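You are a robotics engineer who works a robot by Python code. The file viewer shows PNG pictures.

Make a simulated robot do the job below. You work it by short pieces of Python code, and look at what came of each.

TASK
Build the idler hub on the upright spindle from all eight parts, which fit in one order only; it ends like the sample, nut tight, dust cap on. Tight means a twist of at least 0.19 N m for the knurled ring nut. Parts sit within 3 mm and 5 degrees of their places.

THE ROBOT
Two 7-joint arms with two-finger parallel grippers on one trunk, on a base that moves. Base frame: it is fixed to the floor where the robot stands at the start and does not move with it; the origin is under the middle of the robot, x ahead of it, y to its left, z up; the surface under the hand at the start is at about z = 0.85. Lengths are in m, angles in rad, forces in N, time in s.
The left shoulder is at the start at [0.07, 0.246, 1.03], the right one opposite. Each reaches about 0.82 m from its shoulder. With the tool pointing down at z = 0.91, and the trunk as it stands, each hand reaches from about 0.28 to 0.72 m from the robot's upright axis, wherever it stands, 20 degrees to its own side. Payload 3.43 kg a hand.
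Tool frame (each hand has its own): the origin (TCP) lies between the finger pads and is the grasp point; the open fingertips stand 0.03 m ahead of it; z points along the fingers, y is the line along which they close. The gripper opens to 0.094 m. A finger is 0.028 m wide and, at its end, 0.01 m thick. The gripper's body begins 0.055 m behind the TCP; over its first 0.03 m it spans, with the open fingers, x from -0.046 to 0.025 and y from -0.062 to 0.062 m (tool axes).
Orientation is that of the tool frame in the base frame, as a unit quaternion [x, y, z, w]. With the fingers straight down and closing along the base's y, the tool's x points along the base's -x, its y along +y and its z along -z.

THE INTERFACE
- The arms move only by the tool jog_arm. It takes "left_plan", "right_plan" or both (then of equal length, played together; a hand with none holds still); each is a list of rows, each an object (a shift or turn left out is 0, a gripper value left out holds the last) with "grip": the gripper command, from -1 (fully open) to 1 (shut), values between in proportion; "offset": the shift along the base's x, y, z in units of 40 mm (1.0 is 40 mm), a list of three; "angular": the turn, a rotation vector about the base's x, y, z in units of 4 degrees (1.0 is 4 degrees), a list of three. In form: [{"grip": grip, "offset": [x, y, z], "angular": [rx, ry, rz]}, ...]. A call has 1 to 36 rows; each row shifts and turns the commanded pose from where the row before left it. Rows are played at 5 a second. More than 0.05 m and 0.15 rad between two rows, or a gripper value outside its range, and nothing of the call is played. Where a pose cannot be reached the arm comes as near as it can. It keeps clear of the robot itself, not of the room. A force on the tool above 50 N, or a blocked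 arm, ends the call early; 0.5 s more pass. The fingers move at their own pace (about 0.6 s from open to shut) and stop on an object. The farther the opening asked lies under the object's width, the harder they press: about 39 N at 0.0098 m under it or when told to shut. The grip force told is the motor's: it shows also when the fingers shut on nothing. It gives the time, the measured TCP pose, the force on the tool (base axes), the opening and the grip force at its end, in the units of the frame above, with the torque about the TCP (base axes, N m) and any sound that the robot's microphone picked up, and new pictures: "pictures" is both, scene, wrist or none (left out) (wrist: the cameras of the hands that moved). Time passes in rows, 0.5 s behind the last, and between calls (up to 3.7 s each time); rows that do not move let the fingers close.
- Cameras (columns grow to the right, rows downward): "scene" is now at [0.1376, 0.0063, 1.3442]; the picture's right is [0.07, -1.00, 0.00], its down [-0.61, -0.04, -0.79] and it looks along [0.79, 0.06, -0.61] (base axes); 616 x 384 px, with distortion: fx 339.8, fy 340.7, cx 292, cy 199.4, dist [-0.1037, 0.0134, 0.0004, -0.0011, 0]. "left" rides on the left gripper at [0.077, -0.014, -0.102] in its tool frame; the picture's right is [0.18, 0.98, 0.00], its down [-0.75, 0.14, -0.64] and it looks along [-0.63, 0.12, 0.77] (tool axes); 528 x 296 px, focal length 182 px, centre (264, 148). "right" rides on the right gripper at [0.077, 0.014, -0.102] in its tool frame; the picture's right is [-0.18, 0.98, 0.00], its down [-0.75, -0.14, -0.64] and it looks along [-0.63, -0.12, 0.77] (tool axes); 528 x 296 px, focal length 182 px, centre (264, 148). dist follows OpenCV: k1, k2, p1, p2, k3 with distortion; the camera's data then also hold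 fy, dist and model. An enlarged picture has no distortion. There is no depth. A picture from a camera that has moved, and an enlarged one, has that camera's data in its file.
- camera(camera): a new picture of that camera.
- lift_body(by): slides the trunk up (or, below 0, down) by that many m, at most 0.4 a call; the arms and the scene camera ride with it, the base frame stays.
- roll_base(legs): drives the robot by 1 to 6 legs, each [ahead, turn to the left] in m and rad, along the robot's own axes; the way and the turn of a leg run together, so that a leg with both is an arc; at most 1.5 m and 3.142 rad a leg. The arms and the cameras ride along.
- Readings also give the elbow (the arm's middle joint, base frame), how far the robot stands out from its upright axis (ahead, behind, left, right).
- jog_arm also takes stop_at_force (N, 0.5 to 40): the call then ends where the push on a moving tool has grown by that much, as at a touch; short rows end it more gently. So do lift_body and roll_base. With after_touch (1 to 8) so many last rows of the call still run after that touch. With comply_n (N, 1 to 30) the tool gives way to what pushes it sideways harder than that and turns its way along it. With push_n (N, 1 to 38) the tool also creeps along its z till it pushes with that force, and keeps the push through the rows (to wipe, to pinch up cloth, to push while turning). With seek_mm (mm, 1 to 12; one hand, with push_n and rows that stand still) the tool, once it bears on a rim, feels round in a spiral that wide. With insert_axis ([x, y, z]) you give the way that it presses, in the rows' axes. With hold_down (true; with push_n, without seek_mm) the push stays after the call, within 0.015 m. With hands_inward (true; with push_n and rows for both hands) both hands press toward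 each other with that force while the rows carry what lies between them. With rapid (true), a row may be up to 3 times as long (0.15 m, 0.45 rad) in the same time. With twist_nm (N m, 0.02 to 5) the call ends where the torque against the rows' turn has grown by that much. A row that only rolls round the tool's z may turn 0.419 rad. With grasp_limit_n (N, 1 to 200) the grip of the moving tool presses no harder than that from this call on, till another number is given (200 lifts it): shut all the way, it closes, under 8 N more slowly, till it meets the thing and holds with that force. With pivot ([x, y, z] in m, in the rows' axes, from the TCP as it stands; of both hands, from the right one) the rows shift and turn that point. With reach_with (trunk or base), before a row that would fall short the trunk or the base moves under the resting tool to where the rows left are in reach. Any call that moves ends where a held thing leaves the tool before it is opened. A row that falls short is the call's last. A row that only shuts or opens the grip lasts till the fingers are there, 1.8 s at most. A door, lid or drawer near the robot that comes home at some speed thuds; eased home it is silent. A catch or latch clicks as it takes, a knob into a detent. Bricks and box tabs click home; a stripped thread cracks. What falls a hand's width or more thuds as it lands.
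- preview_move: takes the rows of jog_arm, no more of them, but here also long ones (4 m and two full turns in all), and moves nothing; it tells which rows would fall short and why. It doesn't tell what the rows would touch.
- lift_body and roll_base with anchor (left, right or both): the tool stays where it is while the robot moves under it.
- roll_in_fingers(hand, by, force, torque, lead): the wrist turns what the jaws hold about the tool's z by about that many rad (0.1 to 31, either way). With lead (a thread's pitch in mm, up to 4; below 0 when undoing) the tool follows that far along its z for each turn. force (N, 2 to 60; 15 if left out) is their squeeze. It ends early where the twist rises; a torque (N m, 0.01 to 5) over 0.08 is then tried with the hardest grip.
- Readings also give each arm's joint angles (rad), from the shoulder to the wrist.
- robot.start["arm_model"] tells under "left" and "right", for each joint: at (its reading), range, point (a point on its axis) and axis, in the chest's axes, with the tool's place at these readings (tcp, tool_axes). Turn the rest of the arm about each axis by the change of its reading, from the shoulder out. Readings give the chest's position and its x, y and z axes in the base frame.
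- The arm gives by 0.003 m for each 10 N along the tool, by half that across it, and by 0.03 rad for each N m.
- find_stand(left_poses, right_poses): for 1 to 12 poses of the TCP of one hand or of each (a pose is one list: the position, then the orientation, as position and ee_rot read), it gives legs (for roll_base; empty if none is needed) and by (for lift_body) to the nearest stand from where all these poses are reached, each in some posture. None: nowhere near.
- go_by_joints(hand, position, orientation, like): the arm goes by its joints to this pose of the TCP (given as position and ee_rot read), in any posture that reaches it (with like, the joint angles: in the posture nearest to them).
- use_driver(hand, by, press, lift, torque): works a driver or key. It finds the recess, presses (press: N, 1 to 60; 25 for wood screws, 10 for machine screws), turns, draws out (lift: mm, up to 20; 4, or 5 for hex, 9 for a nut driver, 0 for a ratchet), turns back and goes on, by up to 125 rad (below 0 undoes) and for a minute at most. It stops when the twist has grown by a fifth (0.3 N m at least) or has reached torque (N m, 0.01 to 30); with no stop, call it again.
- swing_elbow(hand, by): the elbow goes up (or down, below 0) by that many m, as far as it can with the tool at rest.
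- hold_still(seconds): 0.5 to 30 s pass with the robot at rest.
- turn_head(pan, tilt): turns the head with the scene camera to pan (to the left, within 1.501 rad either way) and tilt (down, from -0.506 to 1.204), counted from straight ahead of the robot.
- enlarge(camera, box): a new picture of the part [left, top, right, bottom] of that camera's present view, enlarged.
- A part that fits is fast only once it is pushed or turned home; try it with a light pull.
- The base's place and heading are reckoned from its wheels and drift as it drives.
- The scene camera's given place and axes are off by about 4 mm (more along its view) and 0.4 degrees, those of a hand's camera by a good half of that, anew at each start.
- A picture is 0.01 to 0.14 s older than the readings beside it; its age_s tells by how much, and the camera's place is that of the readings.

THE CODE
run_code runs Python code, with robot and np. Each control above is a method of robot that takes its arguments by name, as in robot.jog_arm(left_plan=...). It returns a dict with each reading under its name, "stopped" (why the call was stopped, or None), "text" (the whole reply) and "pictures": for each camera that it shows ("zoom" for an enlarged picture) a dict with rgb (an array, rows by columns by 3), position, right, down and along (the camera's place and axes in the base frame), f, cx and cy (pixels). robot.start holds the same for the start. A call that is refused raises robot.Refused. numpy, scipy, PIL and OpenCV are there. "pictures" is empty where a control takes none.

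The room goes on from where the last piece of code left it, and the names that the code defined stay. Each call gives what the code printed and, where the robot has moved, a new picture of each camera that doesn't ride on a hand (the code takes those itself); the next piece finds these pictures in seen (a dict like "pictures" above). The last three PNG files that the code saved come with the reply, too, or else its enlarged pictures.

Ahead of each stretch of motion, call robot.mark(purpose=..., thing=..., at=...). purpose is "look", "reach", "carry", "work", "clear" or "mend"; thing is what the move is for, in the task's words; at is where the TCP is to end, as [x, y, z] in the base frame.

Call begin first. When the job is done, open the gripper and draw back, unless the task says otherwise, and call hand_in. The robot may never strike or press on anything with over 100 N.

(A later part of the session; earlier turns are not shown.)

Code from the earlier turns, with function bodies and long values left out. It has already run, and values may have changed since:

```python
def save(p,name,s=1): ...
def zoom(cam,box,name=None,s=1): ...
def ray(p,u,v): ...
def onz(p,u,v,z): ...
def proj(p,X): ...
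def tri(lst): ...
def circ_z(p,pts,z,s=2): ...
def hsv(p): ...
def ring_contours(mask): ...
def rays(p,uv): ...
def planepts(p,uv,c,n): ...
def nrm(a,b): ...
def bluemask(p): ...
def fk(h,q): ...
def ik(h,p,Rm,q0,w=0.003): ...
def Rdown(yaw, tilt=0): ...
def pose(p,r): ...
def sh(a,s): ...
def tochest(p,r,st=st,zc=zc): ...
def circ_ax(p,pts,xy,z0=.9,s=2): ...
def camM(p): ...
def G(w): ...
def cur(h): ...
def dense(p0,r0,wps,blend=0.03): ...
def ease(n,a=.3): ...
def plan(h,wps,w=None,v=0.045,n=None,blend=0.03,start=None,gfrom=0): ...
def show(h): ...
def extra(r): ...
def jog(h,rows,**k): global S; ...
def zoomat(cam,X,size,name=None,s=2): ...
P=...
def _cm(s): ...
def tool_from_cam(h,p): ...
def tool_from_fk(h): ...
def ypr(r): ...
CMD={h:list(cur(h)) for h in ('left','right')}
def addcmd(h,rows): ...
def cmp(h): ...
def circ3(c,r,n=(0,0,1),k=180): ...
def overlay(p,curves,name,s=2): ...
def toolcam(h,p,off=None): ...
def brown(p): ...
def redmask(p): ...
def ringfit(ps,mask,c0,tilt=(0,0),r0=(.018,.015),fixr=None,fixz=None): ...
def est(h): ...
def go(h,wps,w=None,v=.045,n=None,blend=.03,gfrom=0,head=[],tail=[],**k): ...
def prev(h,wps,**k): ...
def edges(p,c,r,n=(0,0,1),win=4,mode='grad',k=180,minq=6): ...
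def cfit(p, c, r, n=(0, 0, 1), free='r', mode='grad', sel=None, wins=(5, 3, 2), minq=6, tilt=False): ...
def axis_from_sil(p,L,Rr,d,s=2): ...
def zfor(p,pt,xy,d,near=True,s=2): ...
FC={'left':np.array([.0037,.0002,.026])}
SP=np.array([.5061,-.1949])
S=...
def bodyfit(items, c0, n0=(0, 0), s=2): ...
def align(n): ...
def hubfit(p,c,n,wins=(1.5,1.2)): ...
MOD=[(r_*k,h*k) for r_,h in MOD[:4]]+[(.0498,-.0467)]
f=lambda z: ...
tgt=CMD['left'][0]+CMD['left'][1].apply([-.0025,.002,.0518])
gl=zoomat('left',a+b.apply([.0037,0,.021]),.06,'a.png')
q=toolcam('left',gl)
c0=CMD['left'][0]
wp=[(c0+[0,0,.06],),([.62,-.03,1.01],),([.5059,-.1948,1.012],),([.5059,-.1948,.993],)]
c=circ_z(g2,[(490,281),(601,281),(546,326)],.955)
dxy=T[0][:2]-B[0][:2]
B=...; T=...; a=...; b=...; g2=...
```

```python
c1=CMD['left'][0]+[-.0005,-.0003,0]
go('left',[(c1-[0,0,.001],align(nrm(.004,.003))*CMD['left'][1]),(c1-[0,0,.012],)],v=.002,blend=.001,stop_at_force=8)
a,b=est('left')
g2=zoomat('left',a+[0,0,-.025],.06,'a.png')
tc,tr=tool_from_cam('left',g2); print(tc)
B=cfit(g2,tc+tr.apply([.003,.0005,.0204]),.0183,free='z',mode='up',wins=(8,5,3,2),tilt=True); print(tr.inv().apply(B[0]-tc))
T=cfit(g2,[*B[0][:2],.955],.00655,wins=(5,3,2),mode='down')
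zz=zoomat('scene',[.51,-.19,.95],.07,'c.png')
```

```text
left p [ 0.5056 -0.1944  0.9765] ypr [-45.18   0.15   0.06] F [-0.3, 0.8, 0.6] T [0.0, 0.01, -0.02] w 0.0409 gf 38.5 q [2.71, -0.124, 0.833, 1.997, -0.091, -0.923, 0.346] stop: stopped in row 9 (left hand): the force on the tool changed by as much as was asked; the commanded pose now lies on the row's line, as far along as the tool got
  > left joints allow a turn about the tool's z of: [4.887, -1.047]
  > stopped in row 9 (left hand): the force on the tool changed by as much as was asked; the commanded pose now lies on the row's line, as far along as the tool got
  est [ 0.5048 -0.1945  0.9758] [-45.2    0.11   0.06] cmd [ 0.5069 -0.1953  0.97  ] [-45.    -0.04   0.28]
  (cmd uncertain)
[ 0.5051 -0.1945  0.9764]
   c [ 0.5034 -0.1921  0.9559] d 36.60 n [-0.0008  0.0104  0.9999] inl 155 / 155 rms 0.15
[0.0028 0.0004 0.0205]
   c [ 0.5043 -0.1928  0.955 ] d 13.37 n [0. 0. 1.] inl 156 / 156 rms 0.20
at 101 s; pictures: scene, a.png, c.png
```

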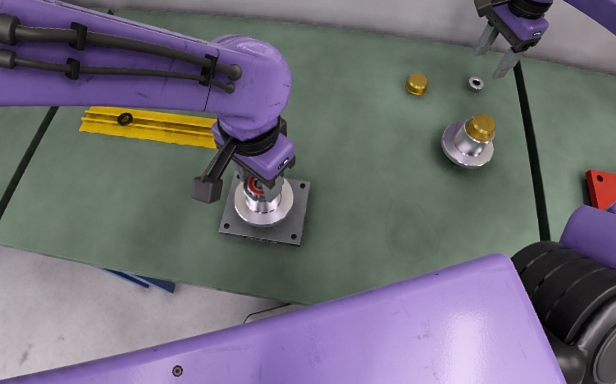

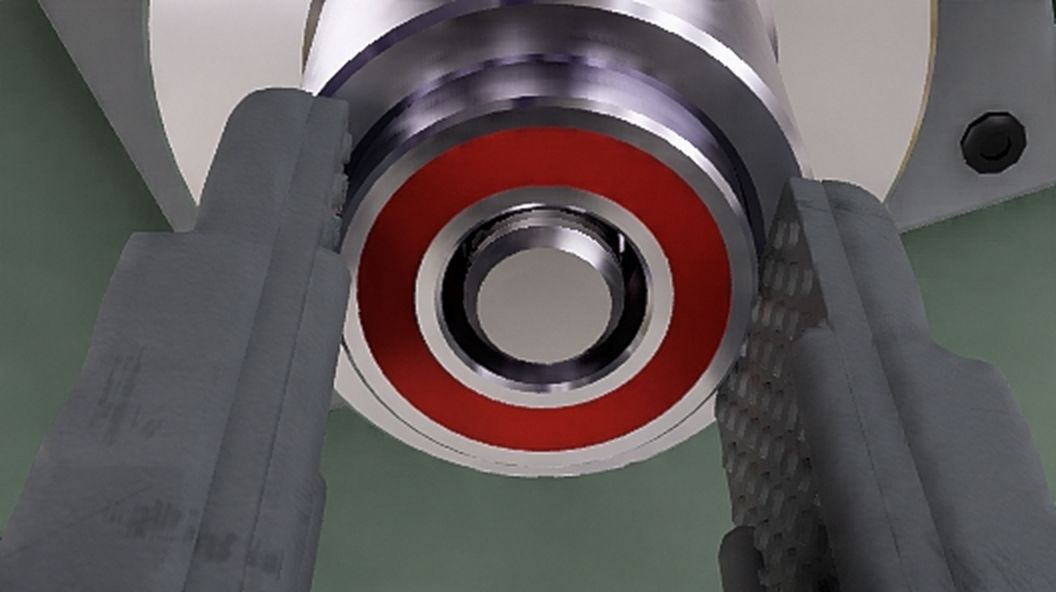

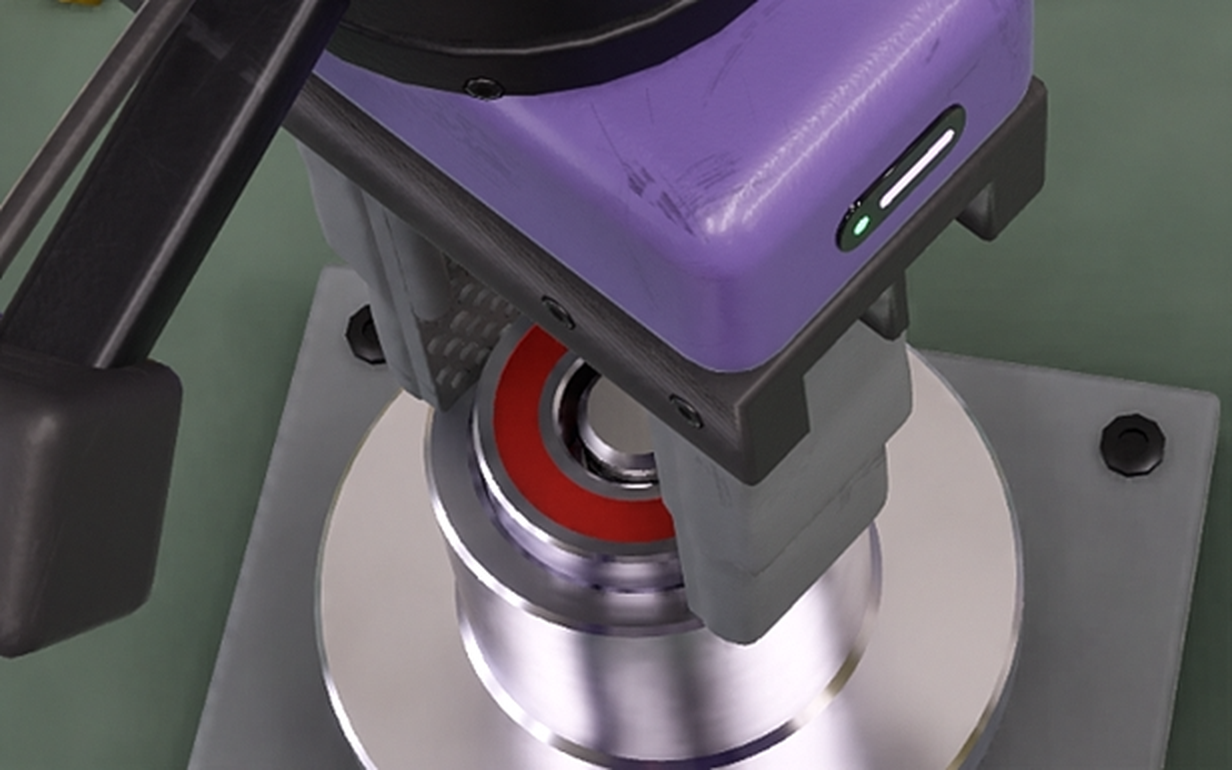

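```python
robot.mark(purpose='clear',thing='red (outer) bearing',at=[.505,-.1945,.976])
jog('left',[{'grip':G(.05)}])
a,b=est('left'); print(a)
g2=zoomat('left',a+[0,0,-.028],.06,'a.png')
zz=zoomat('scene',[.51,-.19,.95],.07,'c.png')
```

```text
left p [ 0.5053 -0.1947  0.9766] ypr [-45.18  -0.19   0.45] F [-0.2, -0.1, 1.3] T [-0.06, -0.03, 0.01] w 0.0501 gf 0.0 q [2.717, -0.126, 0.833, 2.002, -0.096, -0.913, 0.347] stop: None
  > left_mean force: [0.14, -0.21, 0.42]
  > right_mean force: [0.03, -0.03, -0.03]
  > left joints allow a turn about the tool's z of: [4.887, -1.047]
[ 0.5046 -0.1947  0.9747]
at 101 s; pictures: scene, a.png, c.png
```

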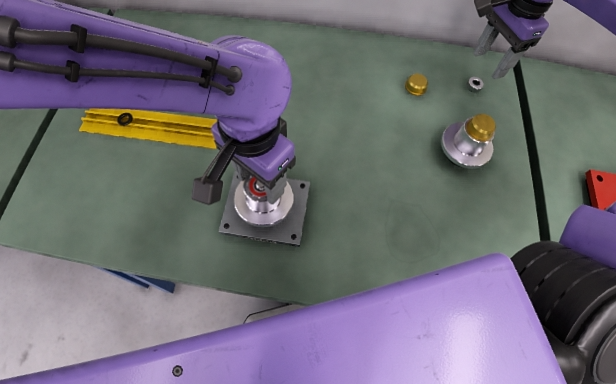

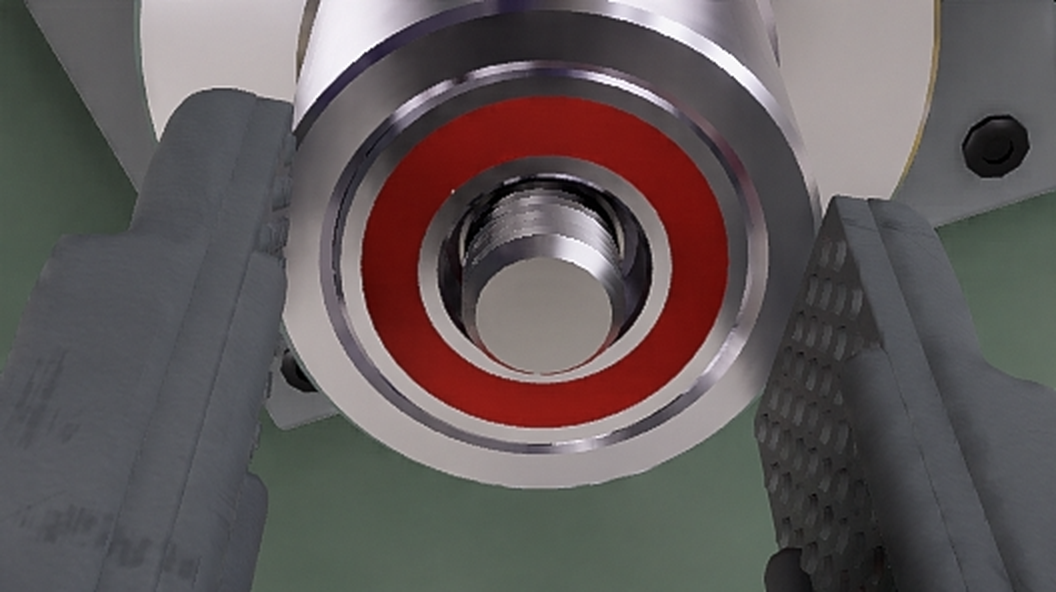

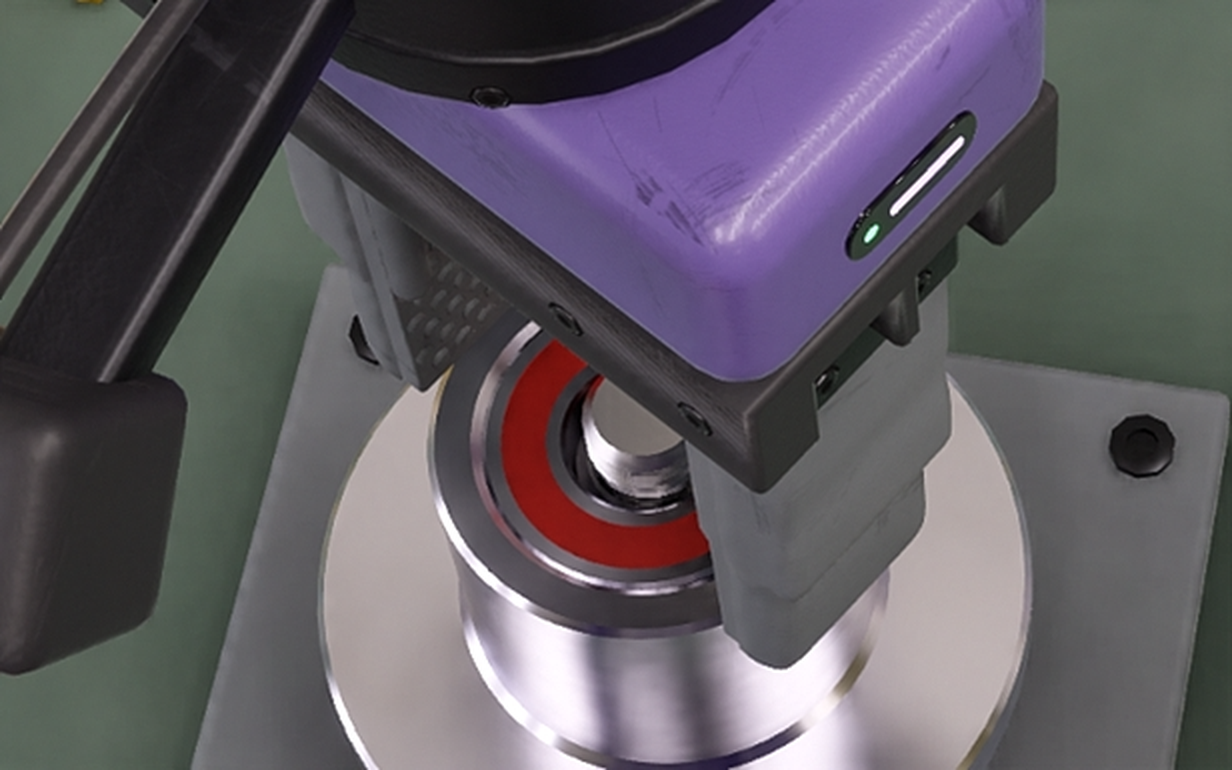

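```python
q=toolcam('left',gl); Bq=cfit(q,[.003,.001,.0204],.0183,free='z',mode='up',wins=(3,2))
print('outer bottom edge',zfor(q,(545,69),Bq[0][:2],.042)-Bq[0][2],'inner bottom edge',zfor(q,(542,337),Bq[0][:2],.0204,near=False)-Bq[0][2],'top ch',zfor(q,(545,116),Bq[0][:2],.042)-Bq[0][2])
g2=zoomat('left',a+[0,0,-.028],.06)
T=cfit(g2,[.503,-.192,.9555],.00658,wins=(10,5,3,2),mode='grad',free='z')
B=cfit(g2,[*T[0][:2],T[0][2]-.008],.0183,free='z',mode='up',wins=(8,5,3,2),tilt=True)
H1=cfit(g2,[*T[0][:2],T[0][2]-.007],MOD[0][0],free='z',wins=(3,2,1.5),tilt=True)
print(circ_ax(g2,[(476,314),(612,314),(544,258),(544,373)],B[0][:2],.955),circ_ax(g2,[(319,265),(770,265),(545,60),(545,454)],B[0][:2],.947))
zoomat('left',a+[0,0,-.028],.02,'a.png');
```

```text
c [0.003  0.001  0.0205] d 36.60 n [0. 0. 1.] inl 160 / 160 rms 0.23
outer bottom edge 0.011524997687222777 inner bottom edge 0.011624997687222773 top ch 0.000524997687222778
   c [ 0.4988 -0.1896  0.9625] d 13.16 n [0. 0. 1.] inl 94 / 179 rms 0.46
   c [ 0.5009 -0.1906  0.9479] d 36.60 n [-0.1137  0.1042  0.988 ] inl 109 / 142 rms 0.34
   c [ 0.4952 -0.1879  0.9657] d 45.43 n [ 0.4706 -0.5916  0.6547] inl 22 / 61 rms 0.29
[0.9578 0.0126 0.0016] [0.9504 0.0435 0.0006]
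at 101 s; pictures: a.png
```

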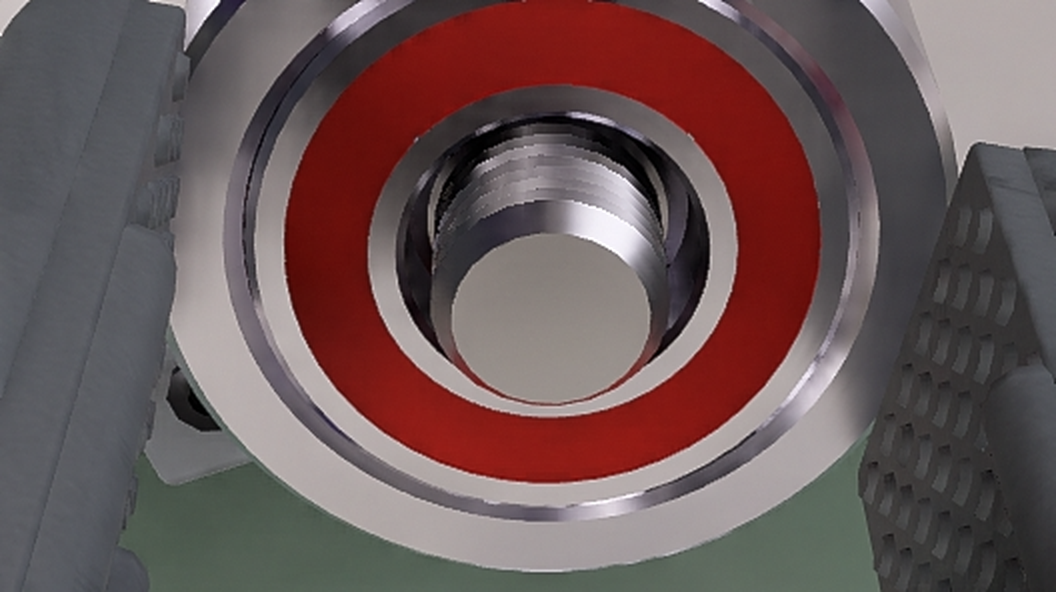

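```python
g5=zoomat('left',a+[0,0,-.028],.02)
c=circ_z(g5,[(452,318),(651,318),(551,234),(551,403)],.955)
T=cfit(g5,[*c[:2],.955],c[2],wins=(2,1.5)); T=cfit(g5,T[0],.00658,wins=(2,1.5),free='z')
c,n,e=bodyfit([(g2,[(361,262),(728,262),(545,95),(545,427),(410,150),(680,148)],.0183,0),(g2,[(417,268),(672,268),(545,155),(545,383)],.01265,0)],[.502,-.191,.947]); print(c,n,e)
B=cfit(g2,c,.0183,n=n,free='z',mode='grad',wins=(2,1.5),tilt=True)
B2=cfit(g5,c,.01265,n=n,free='z',mode='grad',wins=(2,1.5),tilt=True)
c,n,e=bodyfit([(g2,[(319,265),(770,265),(545,60),(545,454)],*MOD[0]),(g2,[(545,10),(545,488)],*MOD[1])],[.502,-.191,.947]); print(c,n,e)
g6=zoomat('left',[.503,-.192,.925],.11,'a.png')
hubfit(g6,c,np.array([0,0,1.]),wins=(3,2,1.5,1.2))
```

```text
c [ 0.5023 -0.1917  0.955 ] d 13.01 n [0. 0. 1.] inl 156 / 179 rms 0.22
   c [ 0.5029 -0.1922  0.9538] d 13.16 n [0. 0. 1.] inl 147 / 178 rms 0.23
[ 0.5025 -0.1917  0.9468] [-0.0312  0.0362  0.9989] 0.27242576511384353
   c [ 0.5026 -0.1917  0.9466] d 36.60 n [-0.0283  0.0493  0.9984] inl 180 / 180 rms 0.13
   c [ 0.5026 -0.1917  0.9467] d 25.30 n [-0.0219  0.0486  0.9986] inl 180 / 180 rms 0.18
[ 0.5036 -0.1924  0.9451] [ 0.0011 -0.0137  0.9999] 0.2376935052746559
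[ 0.5038 -0.1927  0.9446] [ 0.0066 -0.0007  1.    ] 0.22 tilt 0.38 bottom [ 0.5035 -0.1926  0.8896]
at 101 s; pictures: a.png
```

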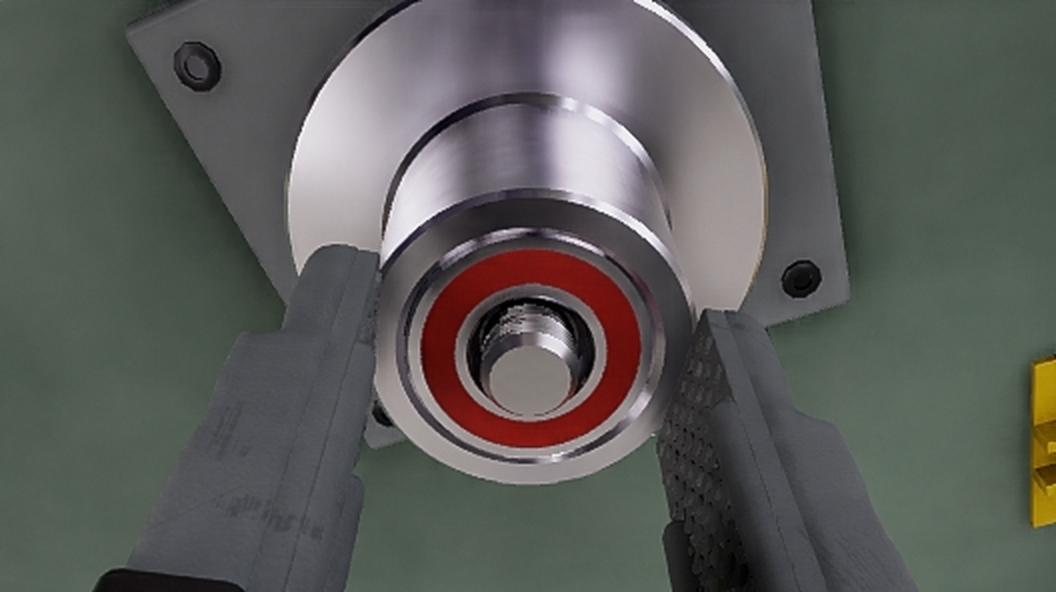

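```python
CMD['left'][0][2]=.9752
RP=Rdown(-45,-27); far=np.array([.7071,-.7071,0])
corner=np.array([.5066,-.1953,.9452+.003])+far*.003
tg=corner-RP.apply([-.014,0,.030]); print(tg)
wp=[(CMD['left'][0]+[0,0,.006],),(tg,RP)]
if prev('left',wp+[(tg-[0,0,.015],)]):
    robot.mark(purpose='mend',thing='red (outer) bearing',at=list(map(float,tg-[0,0,.01])))
    go('left',wp,w=.021,v=.03,blend=.004,gfrom=3)
    a,b=est('left')
    g2=zoomat('left',[.503,-.192,.95],.06,'a.png')
    zz=zoomat('scene',[.51,-.19,.95],.07,'c.png')
```

```text
[ 0.5095 -0.1982  0.9813]
7 every row is in reach
left p [ 0.5077 -0.1991  0.9821] ypr [-45.12  27.16  -0.02] F [0.2, 0.5, 0.2] T [-0.02, 0.0, -0.02] w 0.021 gf 0.0 q [2.41, -0.239, 0.894, 1.606, 0.089, -1.7, 0.696] stop: None
  > left joints allow a turn about the tool's z of: [4.887, 0.0]
  est [ 0.5069 -0.1977  0.9814] [-45.09  27.12  -0.03] cmd [ 0.5095 -0.1982  0.9813] [-45.  27.   0.]
at 104 s; pictures: scene, a.png, c.png
```

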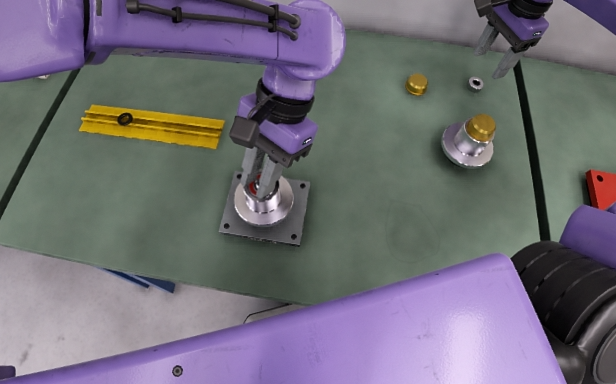

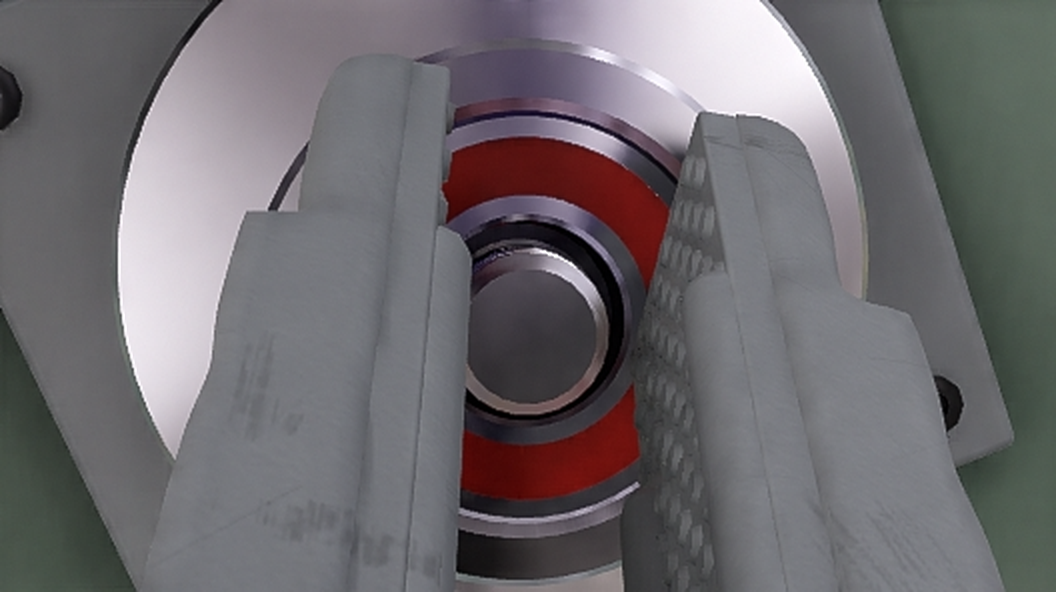

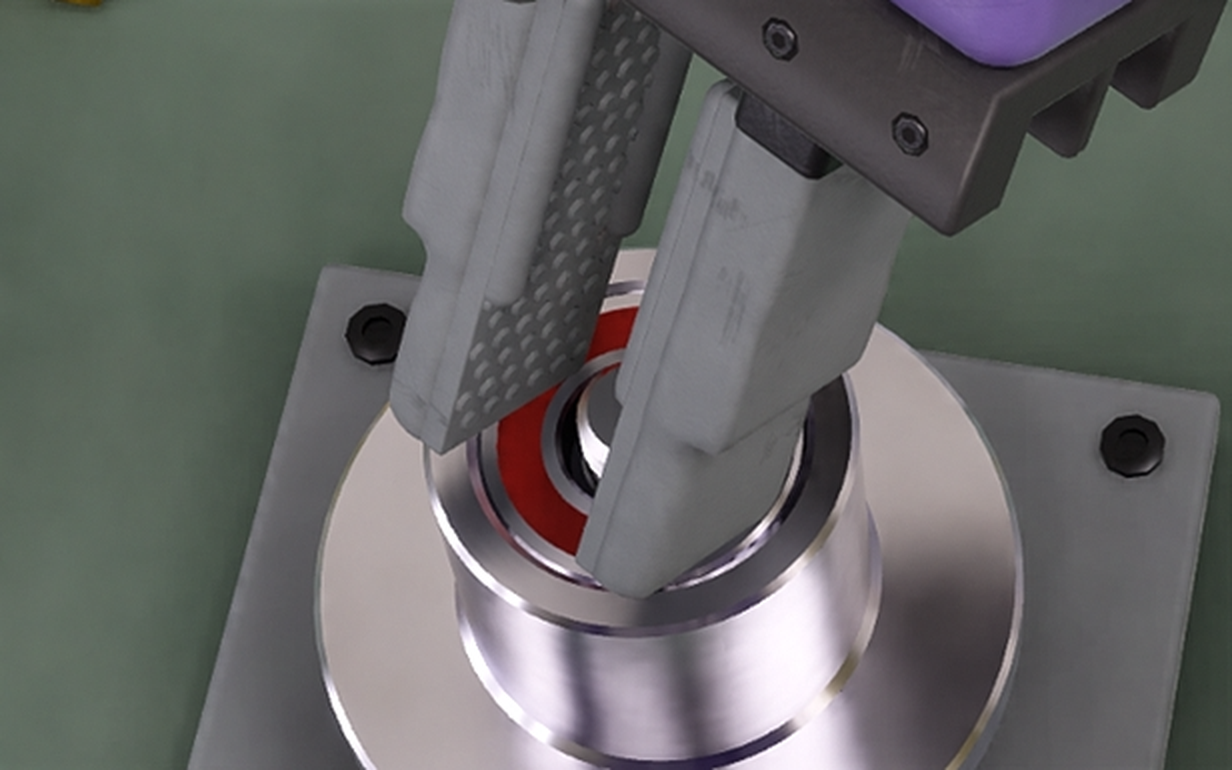

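```python
tc,tr=tool_from_cam('left',g2)
c,n,e=bodyfit([(g2,[(530,137),(530,499),(665,208),(637,452)],.0183,0),(g2,[(530,196),(530,443),(645,290)],.01265,0)],[.502,-.191,.947]); print(c,n,e)
B=cfit(g2,c,.0183,n=nrm(-.025,.049),free='z',mode='grad',wins=(2,1.5),sel=lambda E:(E[:,0]>470)&(E[:,0]<640))
cor=tc+tr.apply(FC['left']+[-.014,0,0]); side=np.array([.7071,.7071,0])
dv=cor-B[0]; print('corner rel. bearing: far',dv@far,'side',dv@side,'up',dv[2])
```

```text
[ 0.5045 -0.1932  0.9498] [0.125  0.2293 0.9653] 0.1661103811923606
   c [ 0.504  -0.1939  0.9506] d 36.60 n [-0.025   0.0489  0.9985] inl 59 / 59 rms 0.16
corner rel. bearing: far 0.002131411621443975 side -0.0006108377125964081 up 0.003091893757770081
at 104 s; pictures: none, as the robot has not moved
```

```python
c1=CMD['left'][0]+far*.001+side*.0006
go('left',[(c1-[0,0,.001],),(c1-[0,0,.013],)],w=.018,gfrom=1,v=.002,blend=.001,stop_at_force=12)
g2=zoomat('left',[.503,-.192,.95],.06,'a.png')
zz=zoomat('scene',[.51,-.19,.95],.07,'c.png')
```

```text
left p [ 0.5095 -0.1984  0.9726] ypr [-45.19  27.39  -0.12] F [-0.3, 0.7, 0.9] T [0.05, -0.03, -0.01] w 0.0179 gf 0.0 q [2.391, -0.255, 0.883, 1.593, 0.079, -1.684, 0.688] stop: stopped in row 10 (left hand): the force on the tool changed by as much as was asked; the commanded pose now lies on the row's line, as far along as the tool got
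  > left joints allow a turn about the tool's z of: [4.887, 0.0]
  > stopped in row 10 (left hand): the force on the tool changed by as much as was asked; the commanded pose now lies on the row's line, as far along as the tool got
  est [ 0.5086 -0.1986  0.9716] [-45.12  27.25  -0.09] cmd [ 0.5107 -0.1985  0.9683] [-45.  27.   0.]
  (cmd uncertain)
at 107 s; pictures: scene, a.png, c.png
```

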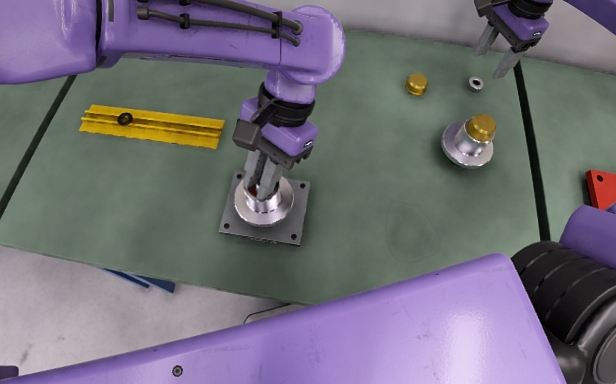

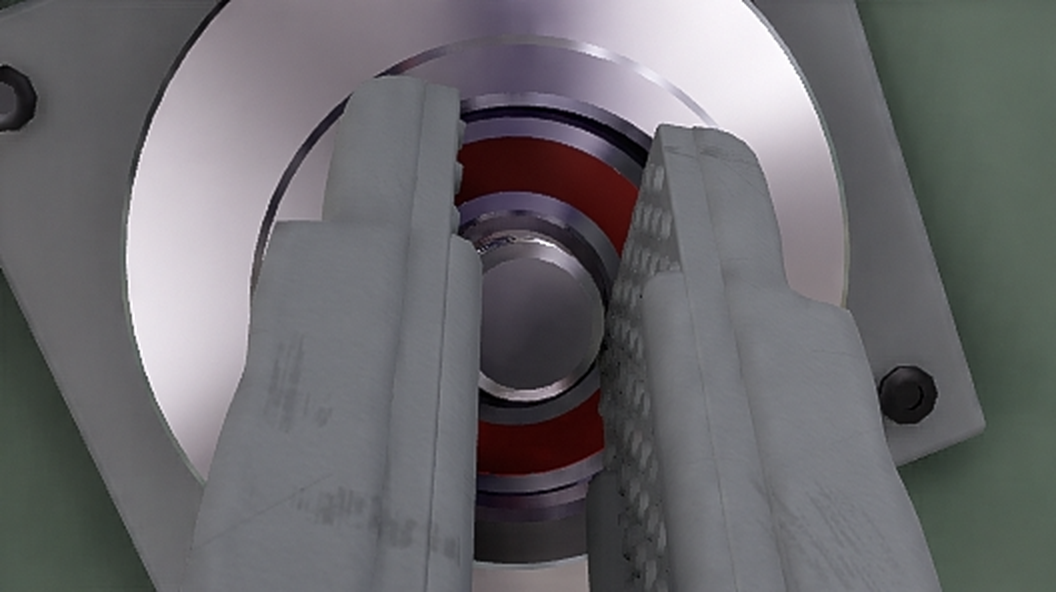

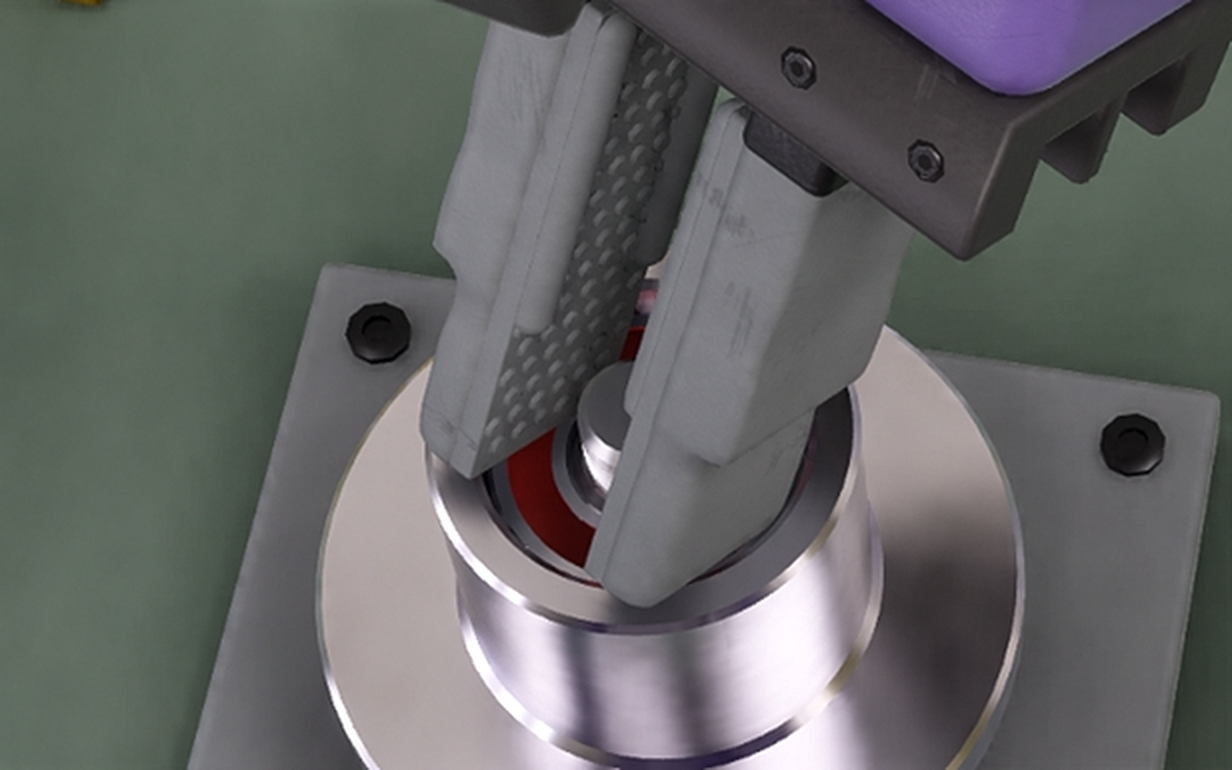

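```python
CMD['left'][0][2]=.9716
c0=CMD['left'][0]
wp=[(c0+[0,0,.05],),([.66,0,1.02],Rdown(-90,-5)),([.7235,.0815,.98],Rdown(-104.3)),([.7235,.0815,.935],)]
if prev('left',wp):
    robot.mark(purpose='reach',thing='washer',at=[.7235,.0815,.89])
    go('left',wp,w=.05,blend=.02,gfrom=3)
    gl=zoomat('left',P['washer'],.06,'a.png')
    zz=zoomat('scene',[.508,-.192,.945],.06,'c.png')
```

```text
15 every row is in reach
left p [0.7217 0.0817 0.9369] ypr [-104.63    0.11    0.23] F [-0.2, -0.4, -0.5] T [0.01, -0.05, 0.01] w 0.0499 gf 0.0 q [1.93, 0.545, 0.984, 1.314, -0.716, -1.527, -0.922] stop: None
  > left joints allow a turn about the tool's z of: [2.269, -4.887]
  est [0.7206 0.0825 0.9354] [-104.59    0.08    0.29] cmd [0.7235 0.0815 0.935 ] [-104.3    0.     0. ]
at 110 s; pictures: scene, a.png, c.png
```

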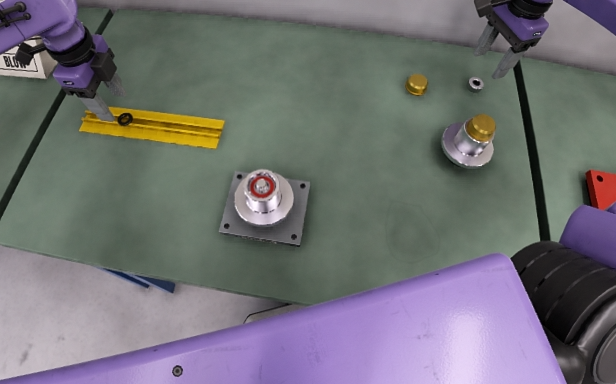

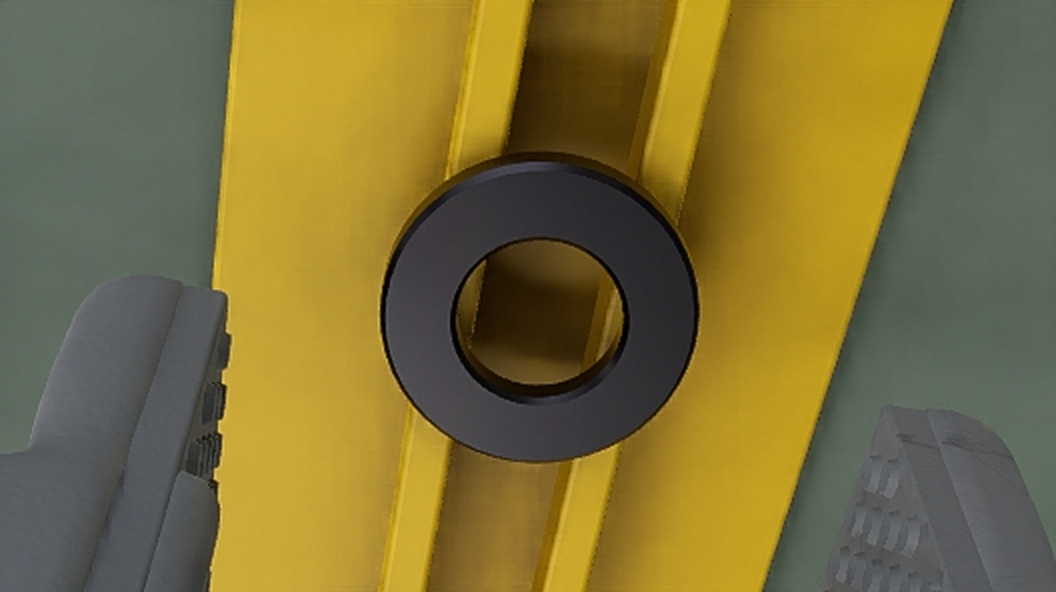

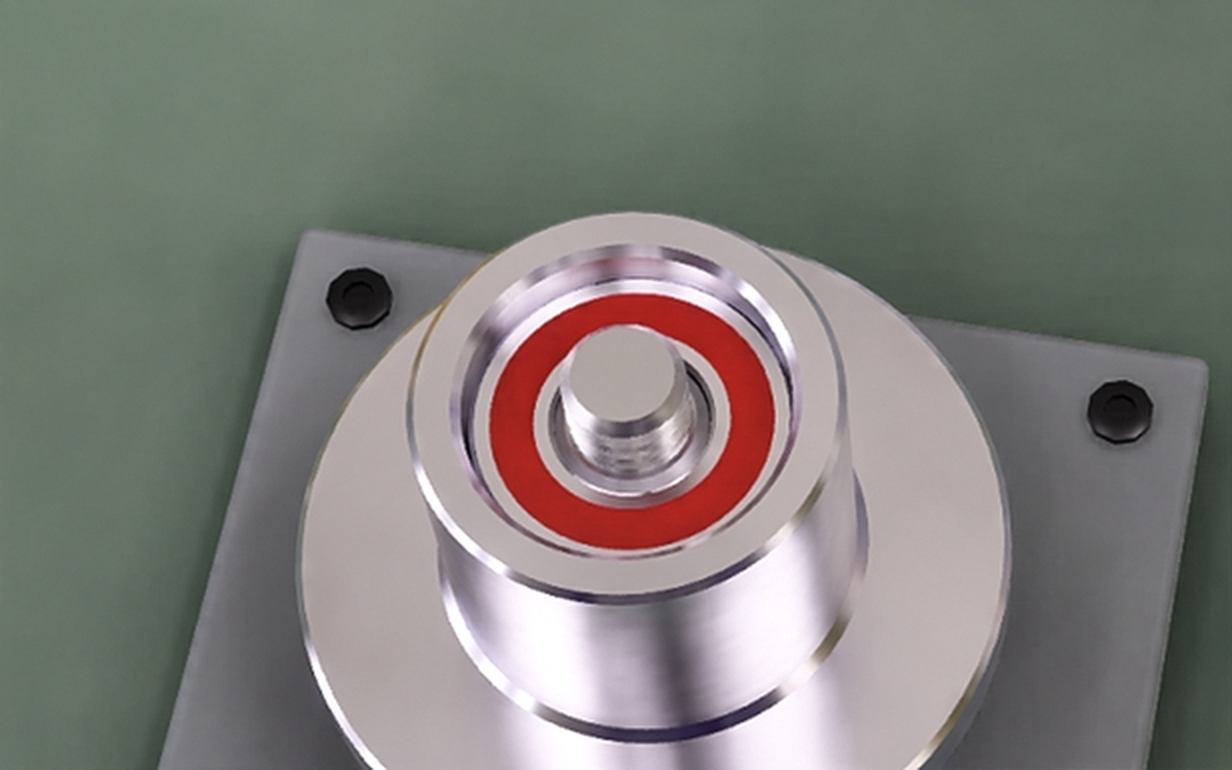

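```python
t=circ_z(zz,[(569,373),(676,373),(622,325),(622,421)],.9535)
t=cfit(zz,[*t[:2],.9535],t[2],wins=(1.5,1.2))[0]
print('red',circ_ax(zz,[(490,421),(775,421),(632,293),(632,549)],t[:2],.944),'hub',circ_ax(zz,[(449,402),(801,402),(625,244),(625,559)],t[:2],.944))
cfit(zz,[*t[:2],.9415],.0183,wins=(4,2,1.5),tilt=True)
tc,tr=tool_from_cam('left',gl); print(tc)
q=toolcam('left',gl)
for z in (.065,.067,.069):
    c=circ_z(q,[(386,315),(694,315),(540,170),(540,461)],z); print(z,c,circ_z(q,[(380,313),(700,313),(540,163),(540,463)],z+.0005),circ_z(q,[(450,318),(629,318),(540,237),(540,404)],z),zfor(q,(540,152),c[:2],2*c[2]+.0012)-z)
WR=cfit(q,[*circ_z(q,[(386,315),(694,315),(540,170),(540,461)],.067)[:2],.067],.0155,wins=(1.5,1.2),mode='down',minq=2)
```

```text
c [ 0.5063 -0.1924  0.9535] d 13.52 n [0. 0. 1.] inl 167 / 174 rms 0.41
red [0.9402 0.0365 0.0005] hub [0.9462 0.0446 0.0005]
   c [ 0.5056 -0.1926  0.9415] d 36.43 n [-0.0056  0.0045  1.    ] inl 180 / 180 rms 0.10
[0.7204 0.0822 0.935 ]
0.065 [0.0018 0.0019 0.0152] [0.0018 0.0019 0.0158] [0.0018 0.0018 0.0088] 0.0030999999999999917
0.067 [0.0009 0.002  0.0154] [0.0009 0.002  0.016 ] [0.0009 0.002  0.0089] 0.0030999999999999917
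0.069 [0.     0.0022 0.0156] [-0.      0.0022  0.0162] [0.     0.0022 0.009 ] 0.0031999999999999945
   c [0.0009 0.002  0.067 ] d 30.79 n [0. 0. 1.] inl 157 / 160 rms 0.31
at 110 s; pictures: none, as the robot has not moved
```

```python
tgt=CMD['left'][0]+CMD['left'][1].apply([-.0028,.0018,.0452])
go('left',[(tgt+[0,0,.02],),(tgt,)],v=.016,blend=.012)
a,b=est('left'); gl=zoomat('left',a+b.apply([.0037,0,.0215]),.05,'a.png'); q=toolcam('left',gl)
W=cfit(q,[.0037,.0002,.0218],.0157,free='z',mode='grad',wins=(10,5,3,2),sel=lambda E:E[:,1]>250)
nE=len(edges(q,W[0],W[1],win=1.5)[0]); print(nE)
```

```text
left p [0.7223 0.079  0.8906] ypr [-104.54    0.11    0.23] F [-0.2, -0.5, -0.4] T [-0.02, 0.0, 0.02] w 0.0499 gf 0.1 q [1.836, 0.527, 0.988, 1.29, -0.794, -1.443, -0.941] stop: None
  > left joints allow a turn about the tool's z of: [2.269, -4.887]
  est [0.7219 0.08   0.8894] [-104.5     0.04    0.23] cmd [0.7246 0.0783 0.8898] [-104.3    0.     0. ]
   c [ 0.005  -0.0001  0.0195] d 31.40 n [0. 0. 1.] inl 100 / 105 rms 0.32
180
at 111 s; pictures: scene, a.png
```

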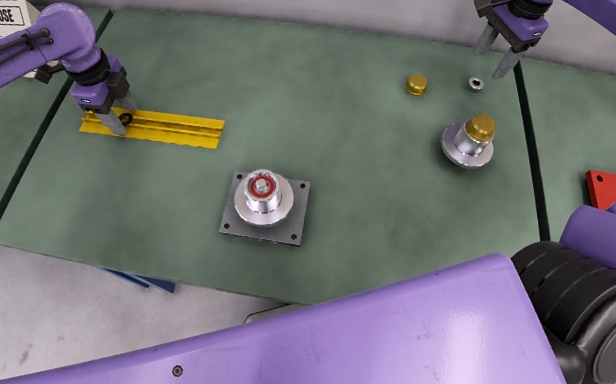

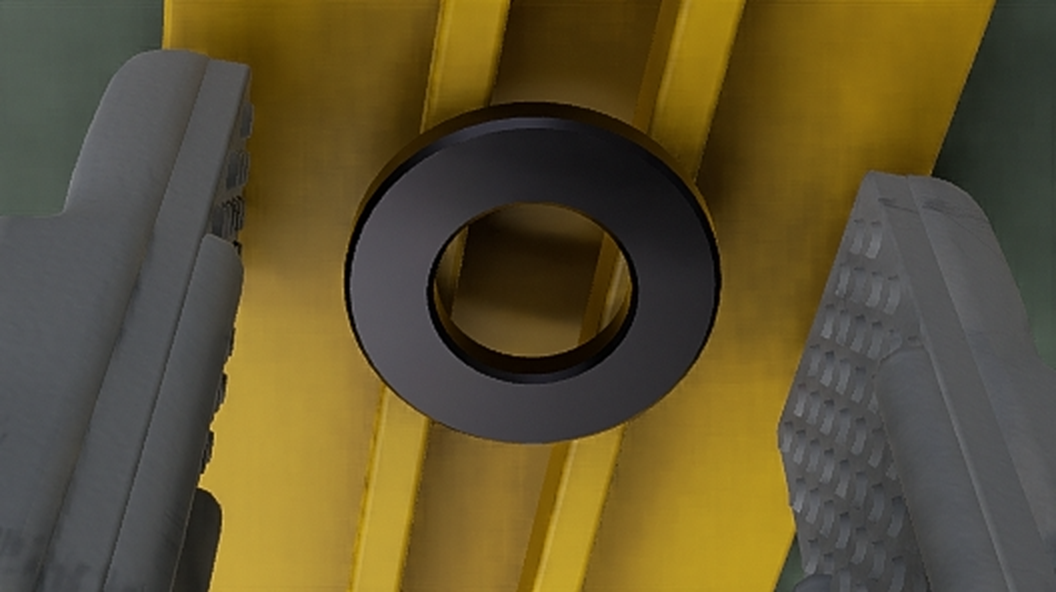

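```python
for z in (.021,.022): print(circ_z(q,[(344,280),(722,280),(533,117),(533,444)],z+.0005),circ_z(q,[(427,288),(639,288),(533,201),(533,384)],z))
jog('left',[{'grip':1}])
c0=CMD['left'][0]
wp=[(c0+[0,0,.06],),([.62,-.06,1.005],),([.5075,-.1955,1.005],),([.5075,-.1955,.986],)]
if .028<S['left_width']<.034 and prev('left',wp):
    robot.mark(purpose='carry',thing='washer',at=[*map(float,SP),.974])
    go('left',wp,blend=.02,v=.04)
    a,b=est('left')
    g2=zoomat('left',a+[0,0,-.026],.05,'a.png')
    tc,tr=tool_from_cam('left',g2); print(tc)
    zz=zoomat('scene',[.51,-.19,.95],.07,'c.png')
```

```text
[0.0038 0.0002 0.016 ] [0.0037 0.0002 0.009 ]
[0.0032 0.0003 0.0161] [0.0031 0.0003 0.009 ]
left p [0.7221 0.0788 0.8903] ypr [-104.54    0.11    0.23] F [0.2, -0.9, 0.5] T [0.01, -0.01, -0.03] w 0.0305 gf 39.0 q [1.836, 0.525, 0.986, 1.292, -0.794, -1.442, -0.941] stop: None
  > left_mean force: [0.02, 0.13, 0.37]
  > right_mean force: [0.08, 0.08, 0.21]
  > left joints allow a turn about the tool's z of: [2.269, -4.887]
13 every row is in reach
left p [ 0.5073 -0.1946  0.9871] ypr [-104.38    0.18    0.14] F [0.1, 0.0, -1.0] T [-0.02, -0.02, -0.01] w 0.0305 gf 39.3 q [2.286, 0.19, 1.143, 1.993, -0.609, -1.306, -0.119] stop: None
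  > left joints allow a turn about the tool's z of: [3.84, -3.142]
  est [ 0.5054 -0.1945  0.9864] [-104.45    0.1     0.18] cmd [ 0.5075 -0.1955  0.986 ] [-104.3    0.     0. ]
[ 0.5048 -0.1945  0.9862]
at 116 s; pictures: scene, a.png, c.png
```

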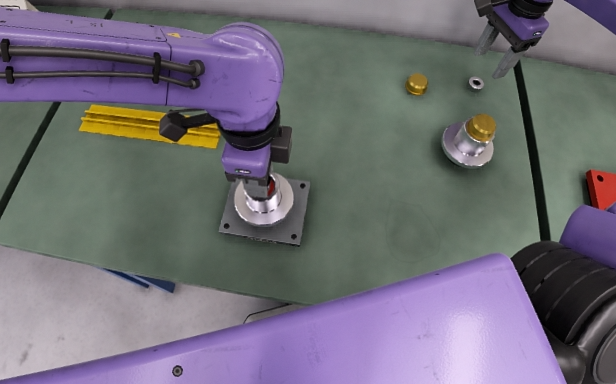

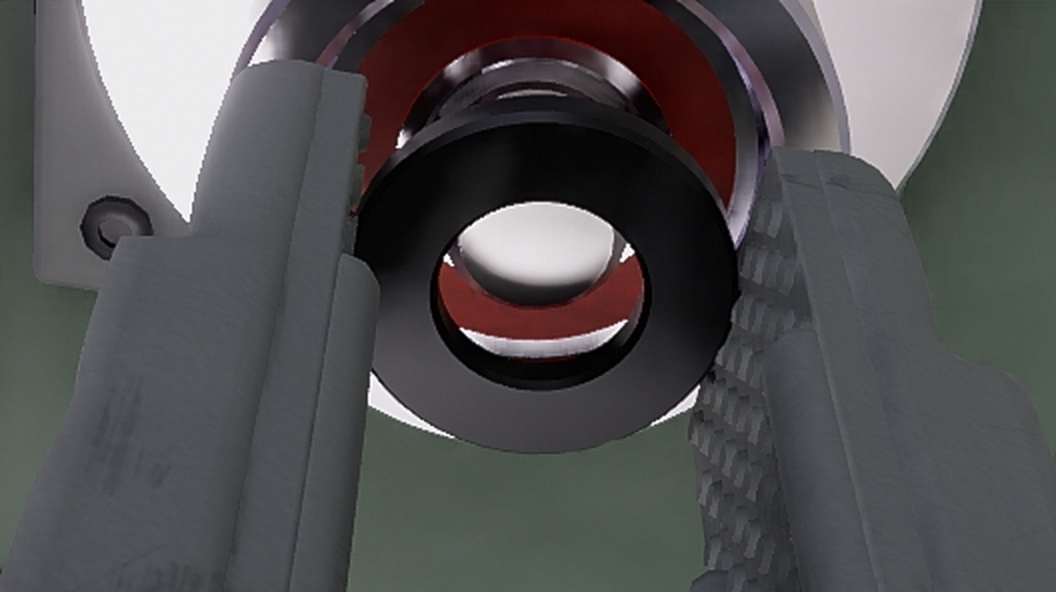

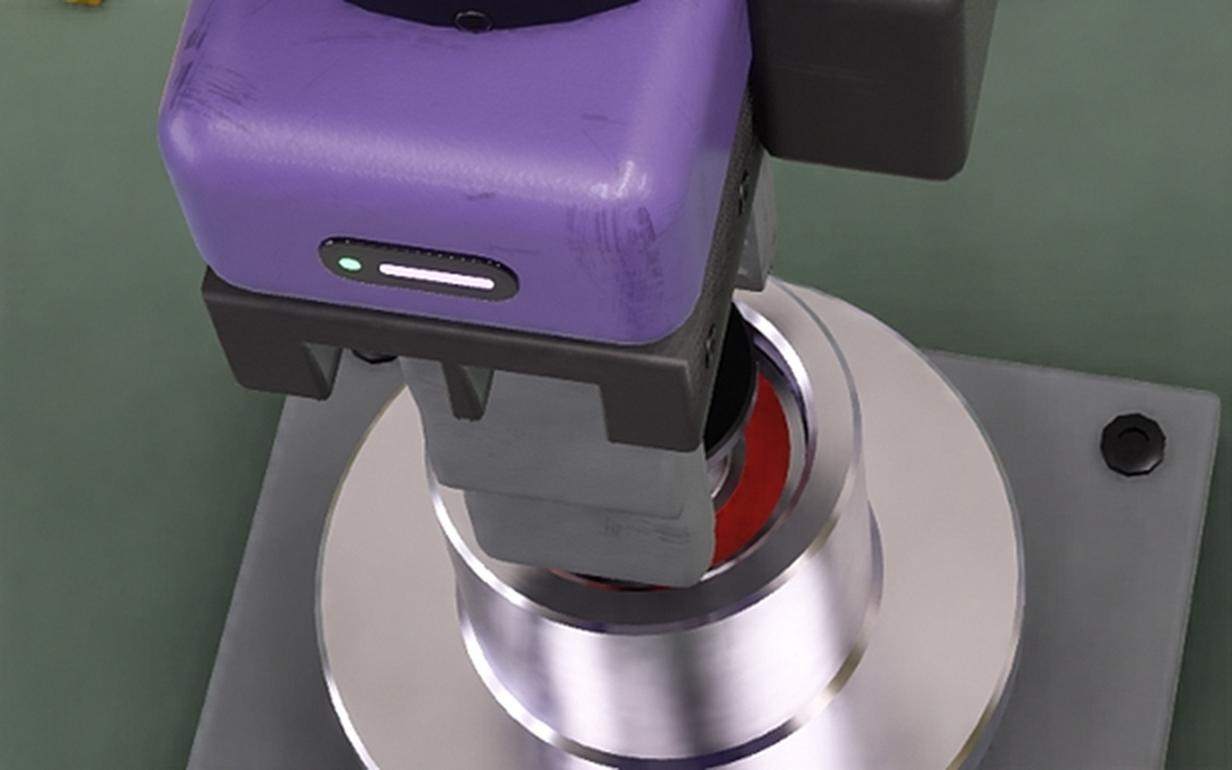

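```python
zw=tc[2]-.021
w1=circ_z(g2,[(431,291),(651,291),(540,200),(540,390)],zw); w2=circ_z(g2,[(738,285),(540,111),(540,454),(372,370)],zw-.0005); print(w1,w2,tr.inv().apply(np.r_[w1[:2],zw]-tc))
for z in (.954,.955,.956):
    c=circ_z(g2,[(458,238),(614,238),(536,304)],z); T=cfit(g2,[*c[:2],z],c[2],wins=(1.5,1.2),sel=lambda E:E[:,1]>230,minq=3)
c,n,e=bodyfit([(g2,[(533,36),(397,140),(670,130),(440,75),(630,72)],.01265,0),(g2,[(735,160),(410,10),(660,12)],.0183,0)],[.506,-.192,.942]); print(c,n,e)
cfit(g2,c,.0183,free='z',wins=(2,1.5),sel=lambda E:(E[:,1]<60)|((E[:,0]>690)&(E[:,1]<200)),minq=3)
cfit(g2,c,.01265,free='z',wins=(2,1.5),sel=lambda E:(E[:,1]<130),minq=3)
```

```text
[ 0.5062 -0.1913  0.0089] [ 0.5063 -0.1912  0.016 ] [0.0035 0.0005 0.021 ]
   c [ 0.5058 -0.1922  0.954 ] d 13.36 n [0. 0. 1.] inl 97 / 97 rms 0.16
   c [ 0.5059 -0.1917  0.955 ] d 13.26 n [0. 0. 1.] inl 97 / 97 rms 0.16
   c [ 0.5059 -0.1911  0.956 ] d 13.16 n [0. 0. 1.] inl 97 / 97 rms 0.16
[ 0.5057 -0.1915  0.9436] [0.0364 0.0887 0.9954] 0.3454646298537195
   c [ 0.5058 -0.1916  0.9422] d 36.60 n [0. 0. 1.] inl 46 / 46 rms 0.18
   c [ 0.5059 -0.192   0.9418] d 25.30 n [0. 0. 1.] inl 68 / 71 rms 0.40
at 116 s; pictures: none, as the robot has not moved
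```

```python
c1=CMD['left'][0]+[-.0004,-.0003,0]
go('left',[(c1-[0,0,.002],),(c1-[0,0,.016],)],v=.0025,blend=.001,stop_at_force=5)
a,b=est('left')
g2=zoomat('left',a+[0,0,-.026],.05,'a.png')
tc,tr=tool_from_cam('left',g2); print(tc)
```

```text
left p [ 0.5048 -0.1946  0.9757] ypr [-104.54    0.18    0.14] F [0.1, 1.1, 1.4] T [0.02, 0.02, -0.03] w 0.0305 gf 39.1 q [2.274, 0.176, 1.126, 1.997, -0.637, -1.276, -0.119] stop: stopped in row 9 (left hand): the force on the tool changed by as much as was asked; the commanded pose now lies on the row's line, as far along as the tool got
  > left joints allow a turn about the tool's z of: [3.84, -2.967]
  > stopped in row 9 (left hand): the force on the tool changed by as much as was asked; the commanded pose now lies on the row's line, as far along as the tool got
  est [ 0.5049 -0.1949  0.9752] [-104.48    0.13    0.14] cmd [ 0.5071 -0.1958  0.97  ] [-104.3    0.     0. ]
  (cmd uncertain)
[ 0.5049 -0.1951  0.9747]
at 118 s; pictures: scene, a.png
```

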